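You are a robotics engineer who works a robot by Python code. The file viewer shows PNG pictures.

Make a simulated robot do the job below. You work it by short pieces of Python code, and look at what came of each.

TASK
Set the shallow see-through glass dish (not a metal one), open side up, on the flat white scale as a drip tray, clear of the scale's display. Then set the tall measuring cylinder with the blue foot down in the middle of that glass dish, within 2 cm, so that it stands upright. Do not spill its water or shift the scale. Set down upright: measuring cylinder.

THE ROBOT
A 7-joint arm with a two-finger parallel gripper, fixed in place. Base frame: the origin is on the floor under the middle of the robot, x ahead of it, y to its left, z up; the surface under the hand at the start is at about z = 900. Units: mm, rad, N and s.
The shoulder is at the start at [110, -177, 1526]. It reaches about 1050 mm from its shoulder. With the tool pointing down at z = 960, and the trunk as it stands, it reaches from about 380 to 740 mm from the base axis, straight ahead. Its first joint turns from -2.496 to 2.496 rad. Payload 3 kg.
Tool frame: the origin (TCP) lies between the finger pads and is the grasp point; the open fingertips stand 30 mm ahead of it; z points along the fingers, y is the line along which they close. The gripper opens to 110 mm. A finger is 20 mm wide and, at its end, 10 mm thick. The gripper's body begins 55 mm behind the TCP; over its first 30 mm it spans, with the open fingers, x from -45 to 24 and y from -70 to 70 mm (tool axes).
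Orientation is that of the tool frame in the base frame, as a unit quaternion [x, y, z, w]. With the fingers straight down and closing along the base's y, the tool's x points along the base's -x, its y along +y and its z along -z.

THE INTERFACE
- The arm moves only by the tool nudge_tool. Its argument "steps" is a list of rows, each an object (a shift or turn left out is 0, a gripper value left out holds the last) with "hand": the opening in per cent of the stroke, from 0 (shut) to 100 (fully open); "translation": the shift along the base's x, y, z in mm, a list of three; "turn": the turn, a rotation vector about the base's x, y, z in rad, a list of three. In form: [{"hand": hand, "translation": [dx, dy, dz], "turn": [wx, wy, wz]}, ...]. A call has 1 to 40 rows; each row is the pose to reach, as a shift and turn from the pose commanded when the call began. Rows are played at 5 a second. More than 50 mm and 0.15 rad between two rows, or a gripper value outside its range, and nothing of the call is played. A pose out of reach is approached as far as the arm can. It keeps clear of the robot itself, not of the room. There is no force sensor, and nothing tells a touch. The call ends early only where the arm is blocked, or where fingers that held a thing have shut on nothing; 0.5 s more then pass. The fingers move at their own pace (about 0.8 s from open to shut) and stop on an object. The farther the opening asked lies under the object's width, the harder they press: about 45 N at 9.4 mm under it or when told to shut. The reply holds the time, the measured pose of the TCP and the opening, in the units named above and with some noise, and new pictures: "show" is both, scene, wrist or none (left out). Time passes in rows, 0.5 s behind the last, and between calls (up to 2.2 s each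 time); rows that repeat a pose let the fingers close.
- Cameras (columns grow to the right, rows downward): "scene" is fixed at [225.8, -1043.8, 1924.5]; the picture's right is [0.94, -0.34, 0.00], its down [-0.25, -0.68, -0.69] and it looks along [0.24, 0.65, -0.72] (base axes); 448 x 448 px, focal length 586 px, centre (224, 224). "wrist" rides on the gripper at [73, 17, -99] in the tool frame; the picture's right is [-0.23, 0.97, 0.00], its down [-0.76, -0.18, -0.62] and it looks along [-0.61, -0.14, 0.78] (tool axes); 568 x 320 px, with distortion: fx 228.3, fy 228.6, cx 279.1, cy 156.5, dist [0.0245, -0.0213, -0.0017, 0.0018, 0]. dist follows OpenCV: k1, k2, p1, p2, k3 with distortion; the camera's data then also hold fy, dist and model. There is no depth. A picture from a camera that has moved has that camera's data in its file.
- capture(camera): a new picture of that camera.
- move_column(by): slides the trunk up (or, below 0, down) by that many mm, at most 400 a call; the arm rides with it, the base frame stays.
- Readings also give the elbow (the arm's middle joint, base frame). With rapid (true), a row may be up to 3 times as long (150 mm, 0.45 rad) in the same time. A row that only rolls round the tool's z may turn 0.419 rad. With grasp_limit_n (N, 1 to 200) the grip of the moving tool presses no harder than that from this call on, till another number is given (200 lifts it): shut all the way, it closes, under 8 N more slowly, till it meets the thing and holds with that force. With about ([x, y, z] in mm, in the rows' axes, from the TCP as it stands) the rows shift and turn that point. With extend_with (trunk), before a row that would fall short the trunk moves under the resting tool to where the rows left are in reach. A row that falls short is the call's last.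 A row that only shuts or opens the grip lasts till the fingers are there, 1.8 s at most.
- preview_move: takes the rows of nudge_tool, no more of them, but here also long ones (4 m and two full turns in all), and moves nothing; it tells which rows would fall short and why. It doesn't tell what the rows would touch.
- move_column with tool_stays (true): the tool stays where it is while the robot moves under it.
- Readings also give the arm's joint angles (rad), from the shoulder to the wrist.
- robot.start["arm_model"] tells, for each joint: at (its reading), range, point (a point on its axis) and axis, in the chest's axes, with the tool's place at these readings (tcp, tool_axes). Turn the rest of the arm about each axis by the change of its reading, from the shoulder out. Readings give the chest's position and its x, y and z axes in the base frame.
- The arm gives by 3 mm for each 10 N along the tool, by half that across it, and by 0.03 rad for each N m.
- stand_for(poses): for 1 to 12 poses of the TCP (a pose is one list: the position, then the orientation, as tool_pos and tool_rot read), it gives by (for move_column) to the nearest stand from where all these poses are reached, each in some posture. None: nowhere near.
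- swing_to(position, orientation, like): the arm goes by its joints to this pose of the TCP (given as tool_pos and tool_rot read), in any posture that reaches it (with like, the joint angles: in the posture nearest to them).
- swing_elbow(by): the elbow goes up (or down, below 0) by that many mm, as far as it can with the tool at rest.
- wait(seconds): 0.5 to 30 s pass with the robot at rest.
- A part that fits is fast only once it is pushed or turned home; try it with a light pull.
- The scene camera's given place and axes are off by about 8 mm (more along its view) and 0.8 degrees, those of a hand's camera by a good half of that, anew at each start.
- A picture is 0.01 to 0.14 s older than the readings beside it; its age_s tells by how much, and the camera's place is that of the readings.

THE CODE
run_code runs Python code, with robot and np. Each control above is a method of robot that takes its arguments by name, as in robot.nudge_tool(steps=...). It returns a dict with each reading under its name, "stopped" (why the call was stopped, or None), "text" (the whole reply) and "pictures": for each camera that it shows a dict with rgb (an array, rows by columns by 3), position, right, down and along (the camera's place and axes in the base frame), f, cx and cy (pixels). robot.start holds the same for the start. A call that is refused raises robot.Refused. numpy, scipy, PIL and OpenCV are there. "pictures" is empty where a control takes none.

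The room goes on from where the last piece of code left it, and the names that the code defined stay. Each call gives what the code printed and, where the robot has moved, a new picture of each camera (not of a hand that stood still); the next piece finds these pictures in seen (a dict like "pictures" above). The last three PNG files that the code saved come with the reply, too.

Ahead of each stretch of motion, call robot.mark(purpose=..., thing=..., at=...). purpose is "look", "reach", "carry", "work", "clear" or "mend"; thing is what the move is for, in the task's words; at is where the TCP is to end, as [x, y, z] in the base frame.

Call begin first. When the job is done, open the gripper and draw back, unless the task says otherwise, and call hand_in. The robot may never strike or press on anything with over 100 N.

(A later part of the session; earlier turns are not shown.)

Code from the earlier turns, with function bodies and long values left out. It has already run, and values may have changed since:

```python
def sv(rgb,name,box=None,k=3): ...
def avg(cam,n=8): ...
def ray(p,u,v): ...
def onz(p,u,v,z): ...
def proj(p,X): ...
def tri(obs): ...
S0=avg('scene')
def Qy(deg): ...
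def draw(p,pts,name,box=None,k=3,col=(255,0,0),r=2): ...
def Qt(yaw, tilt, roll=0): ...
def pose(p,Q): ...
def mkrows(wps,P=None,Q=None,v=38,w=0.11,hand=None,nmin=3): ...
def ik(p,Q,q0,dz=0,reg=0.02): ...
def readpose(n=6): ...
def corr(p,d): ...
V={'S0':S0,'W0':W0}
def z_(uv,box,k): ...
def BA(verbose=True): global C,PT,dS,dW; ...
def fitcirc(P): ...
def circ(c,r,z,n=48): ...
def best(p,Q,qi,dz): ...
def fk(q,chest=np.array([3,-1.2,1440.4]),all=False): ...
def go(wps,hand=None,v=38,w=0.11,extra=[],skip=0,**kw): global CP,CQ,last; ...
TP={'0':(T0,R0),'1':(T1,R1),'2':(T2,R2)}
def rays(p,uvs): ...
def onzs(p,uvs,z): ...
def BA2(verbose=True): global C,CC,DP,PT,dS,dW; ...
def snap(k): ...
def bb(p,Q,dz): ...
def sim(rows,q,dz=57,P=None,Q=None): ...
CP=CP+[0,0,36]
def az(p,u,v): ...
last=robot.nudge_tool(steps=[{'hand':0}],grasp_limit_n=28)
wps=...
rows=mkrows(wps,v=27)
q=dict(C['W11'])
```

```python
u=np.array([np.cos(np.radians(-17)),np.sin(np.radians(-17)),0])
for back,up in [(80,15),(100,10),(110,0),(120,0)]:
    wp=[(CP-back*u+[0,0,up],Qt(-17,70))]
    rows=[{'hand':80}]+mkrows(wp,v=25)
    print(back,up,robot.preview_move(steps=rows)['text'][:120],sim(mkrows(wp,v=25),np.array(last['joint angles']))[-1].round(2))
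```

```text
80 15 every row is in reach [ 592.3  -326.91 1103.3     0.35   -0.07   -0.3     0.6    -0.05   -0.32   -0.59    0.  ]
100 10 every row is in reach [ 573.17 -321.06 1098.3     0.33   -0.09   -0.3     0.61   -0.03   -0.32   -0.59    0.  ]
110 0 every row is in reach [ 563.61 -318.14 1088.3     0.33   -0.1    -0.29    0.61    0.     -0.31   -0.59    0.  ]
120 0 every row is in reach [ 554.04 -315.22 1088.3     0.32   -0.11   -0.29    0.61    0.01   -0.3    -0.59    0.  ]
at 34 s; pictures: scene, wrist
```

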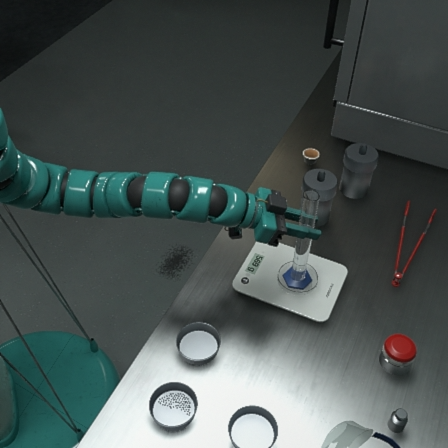

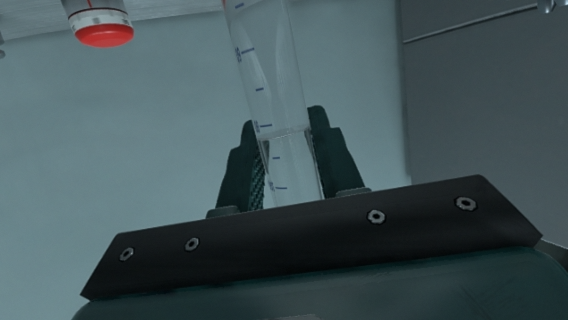

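```python
tgt=CP-120*u+[0,0,4]
rows=[{'hand':85}]+mkrows([(tgt,Qt(-17,70))],v=25)
assert 'every row' in robot.preview_move(steps=rows)['text']
robot.mark(purpose='clear',thing='measuring cylinder',at=[float(a) for a in tgt])
last=robot.nudge_tool(steps=rows);CP=tgt;print(last['text'],last['stopped'])
snap('13')
q=dict(C['W13']);q['rgb']=np.clip(q['rgb']*1.3,0,255)
draw(q,np.r_[circ(CC['dishS'][:2],14.7,1169,24),circ(CC['dishS'][:2],14.7,1079,24),circ(CC['dishS'][:2],14.7,990,24)],'a.png',(190,0,380,220),5)
draw(C['S13'],circ(CC['dishS'][:2],32.4,924,24),'b.png',(220,180,360,330),8)
sv(np.concatenate([S0['rgb'][:,130:],V['S13']['rgb'][:,130:]],1),'c.png',k=2.5)
```

```text
time_s: 37.2
tool_pos: [551.9, -312.7, 1094.8]
tool_rot: [0.122, 0.809, -0.086, 0.568]
grip_width: 93.4
joint angles: [0.284, -0.112, -0.307, 0.627, -0.021, -0.312, -0.597]
elbow: [189.3, -108.6, 1101.0]
joints allow a turn about the tool's z of: [4.189, -4.189]
trunk travel left (down, up): [-888.0, 2.0]
chest position: [0.7, -0.6, 1495.9]
chest axes: [[1.0, 0.0, -0.0007], [0.0, 1.0, 0.0013], [0.0007, -0.0013, 1.0]] None
at 37 s; pictures: scene, wrist, a.png, b.png, c.png
```

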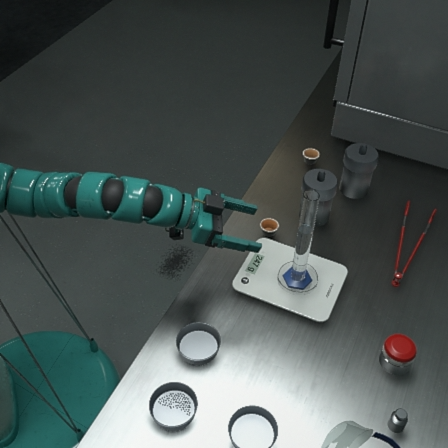

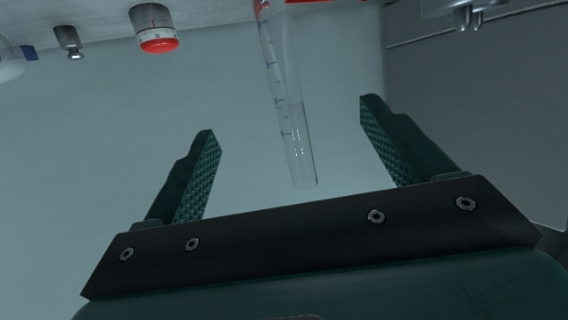

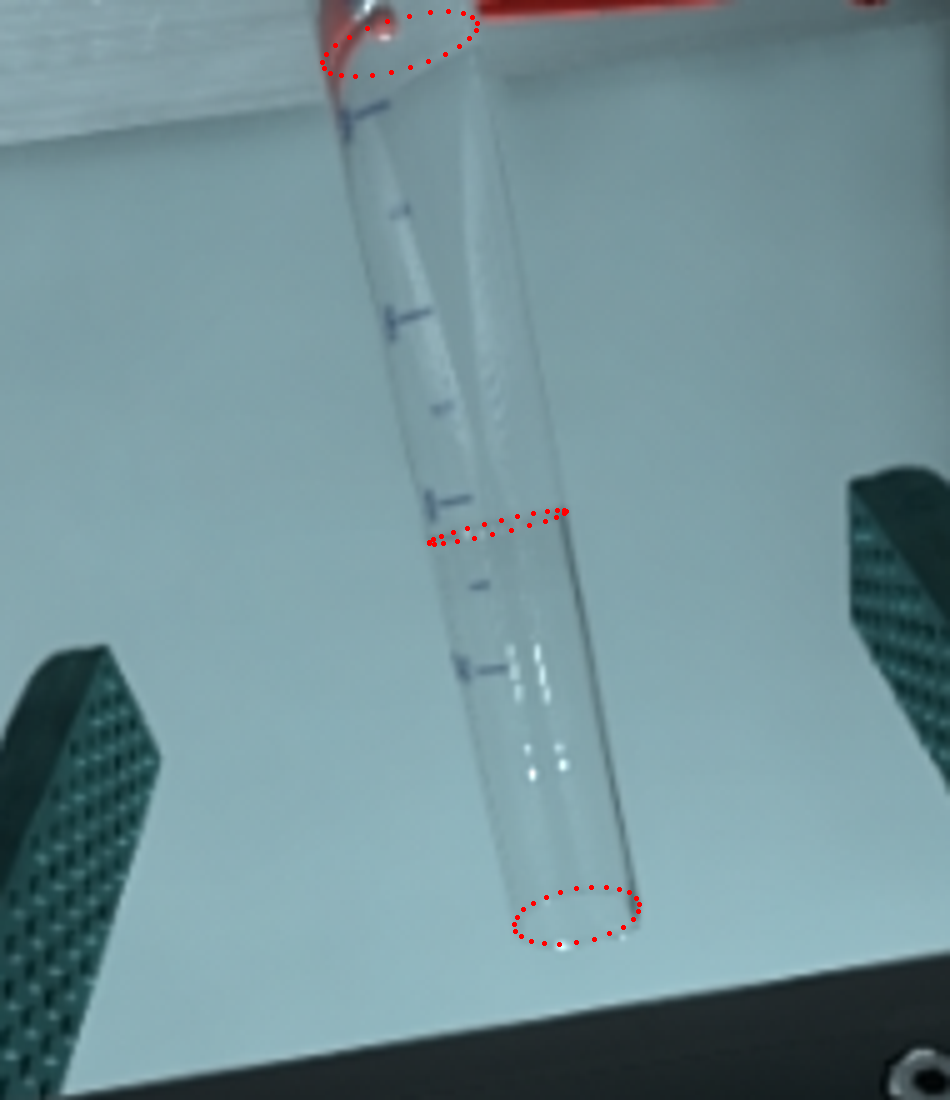

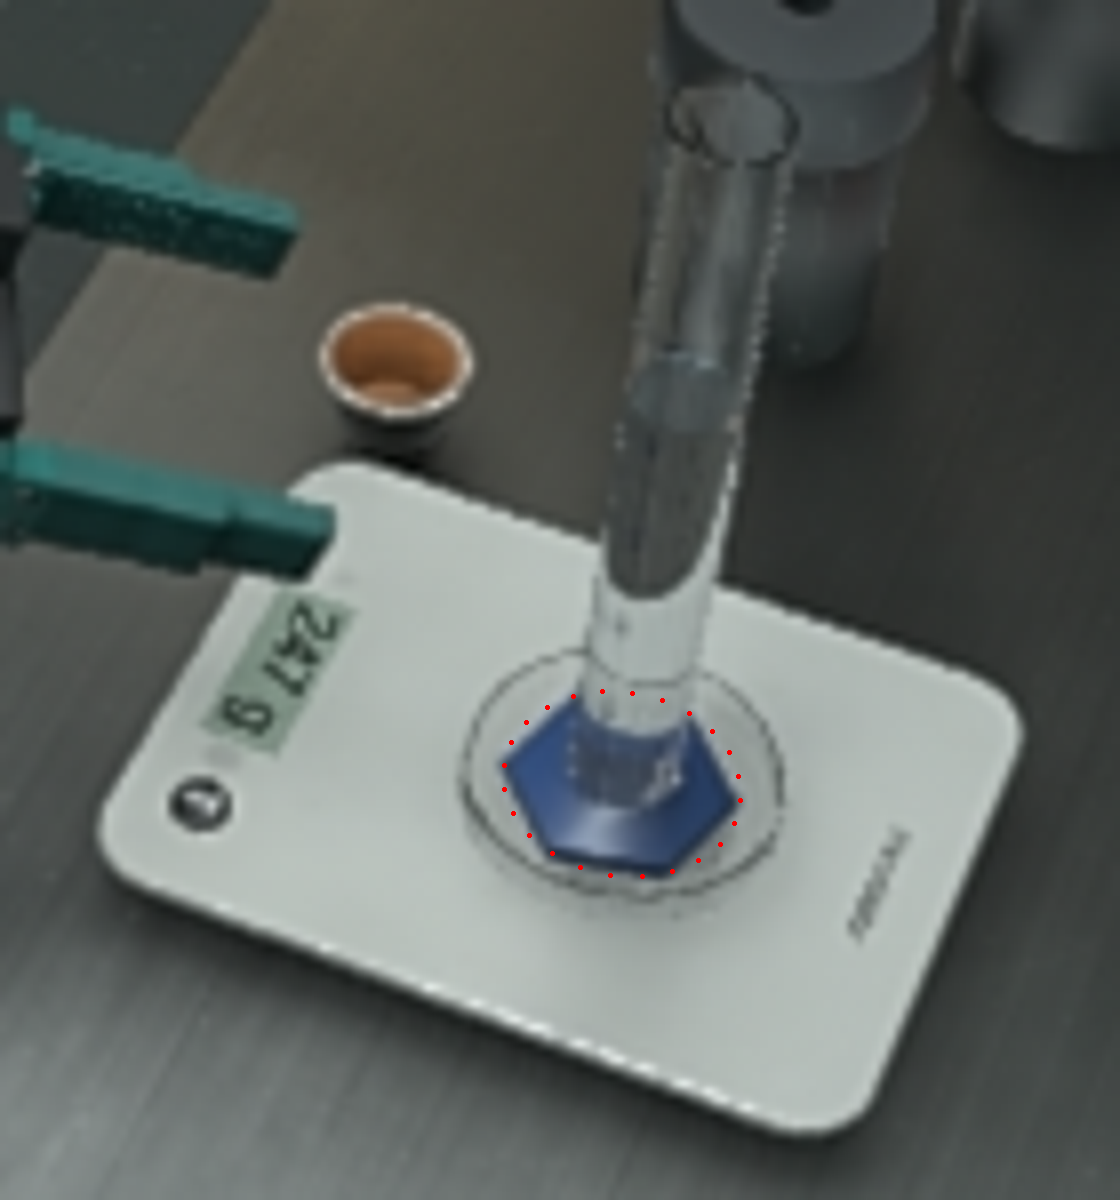

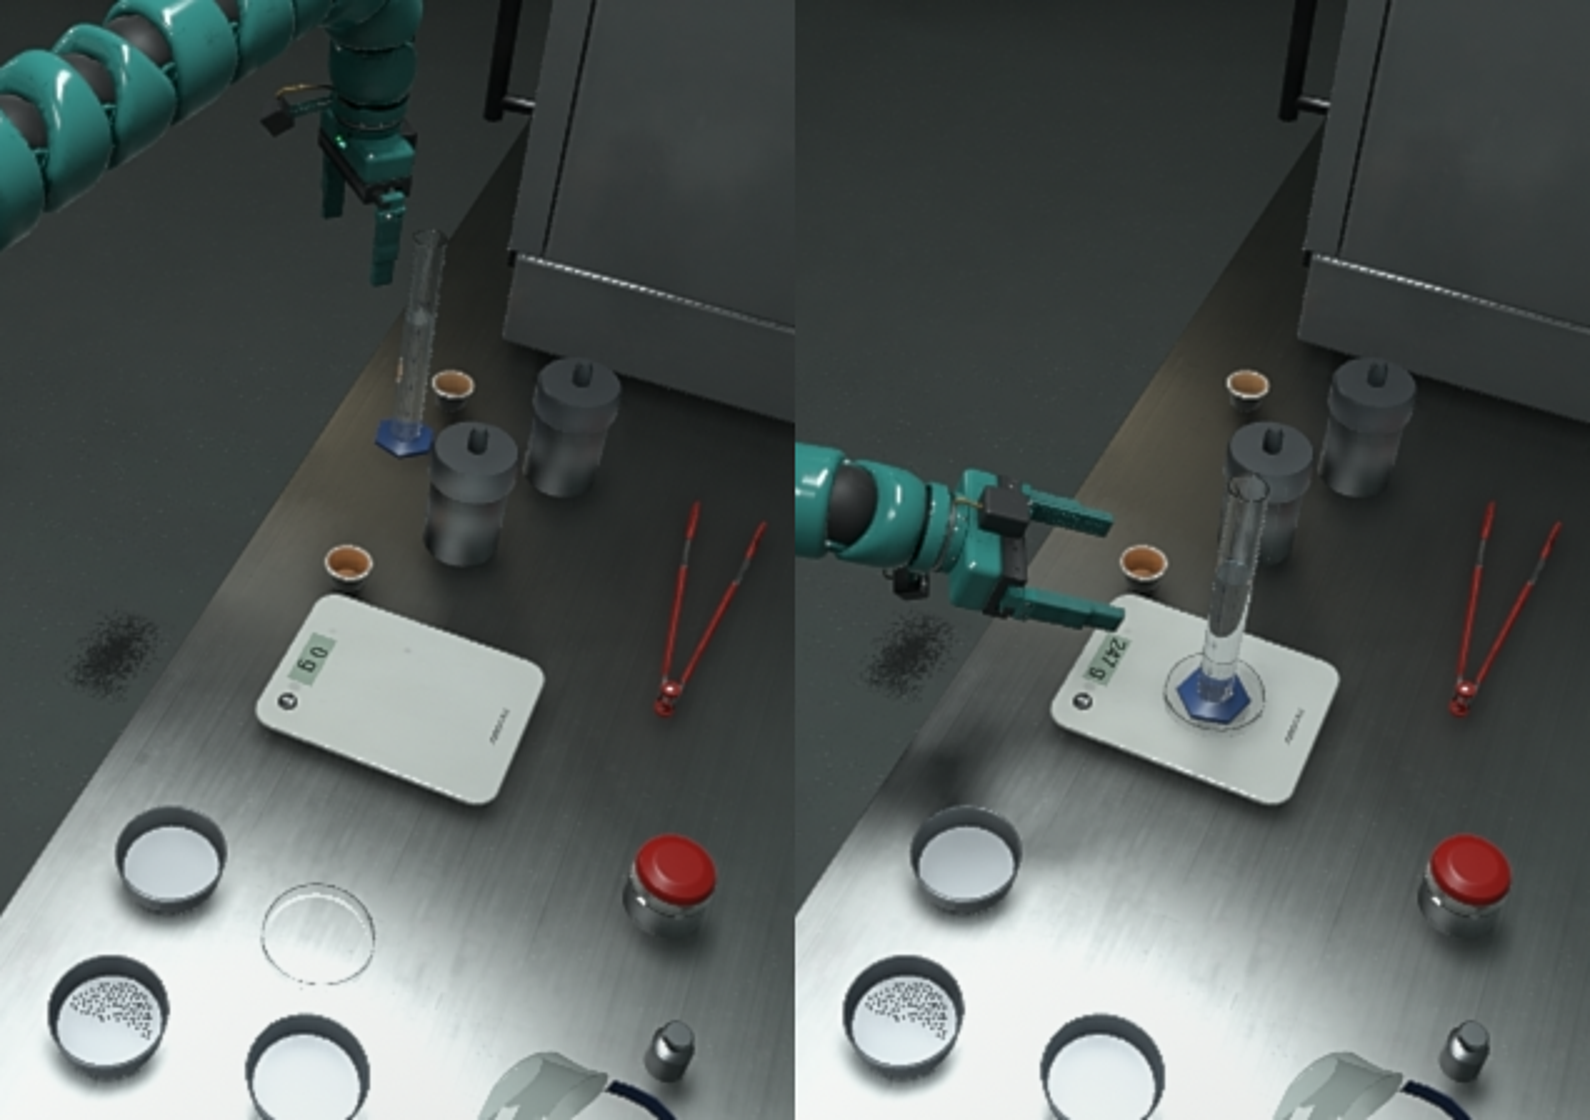

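Request:
hand_in()

```text
Handed in.
```

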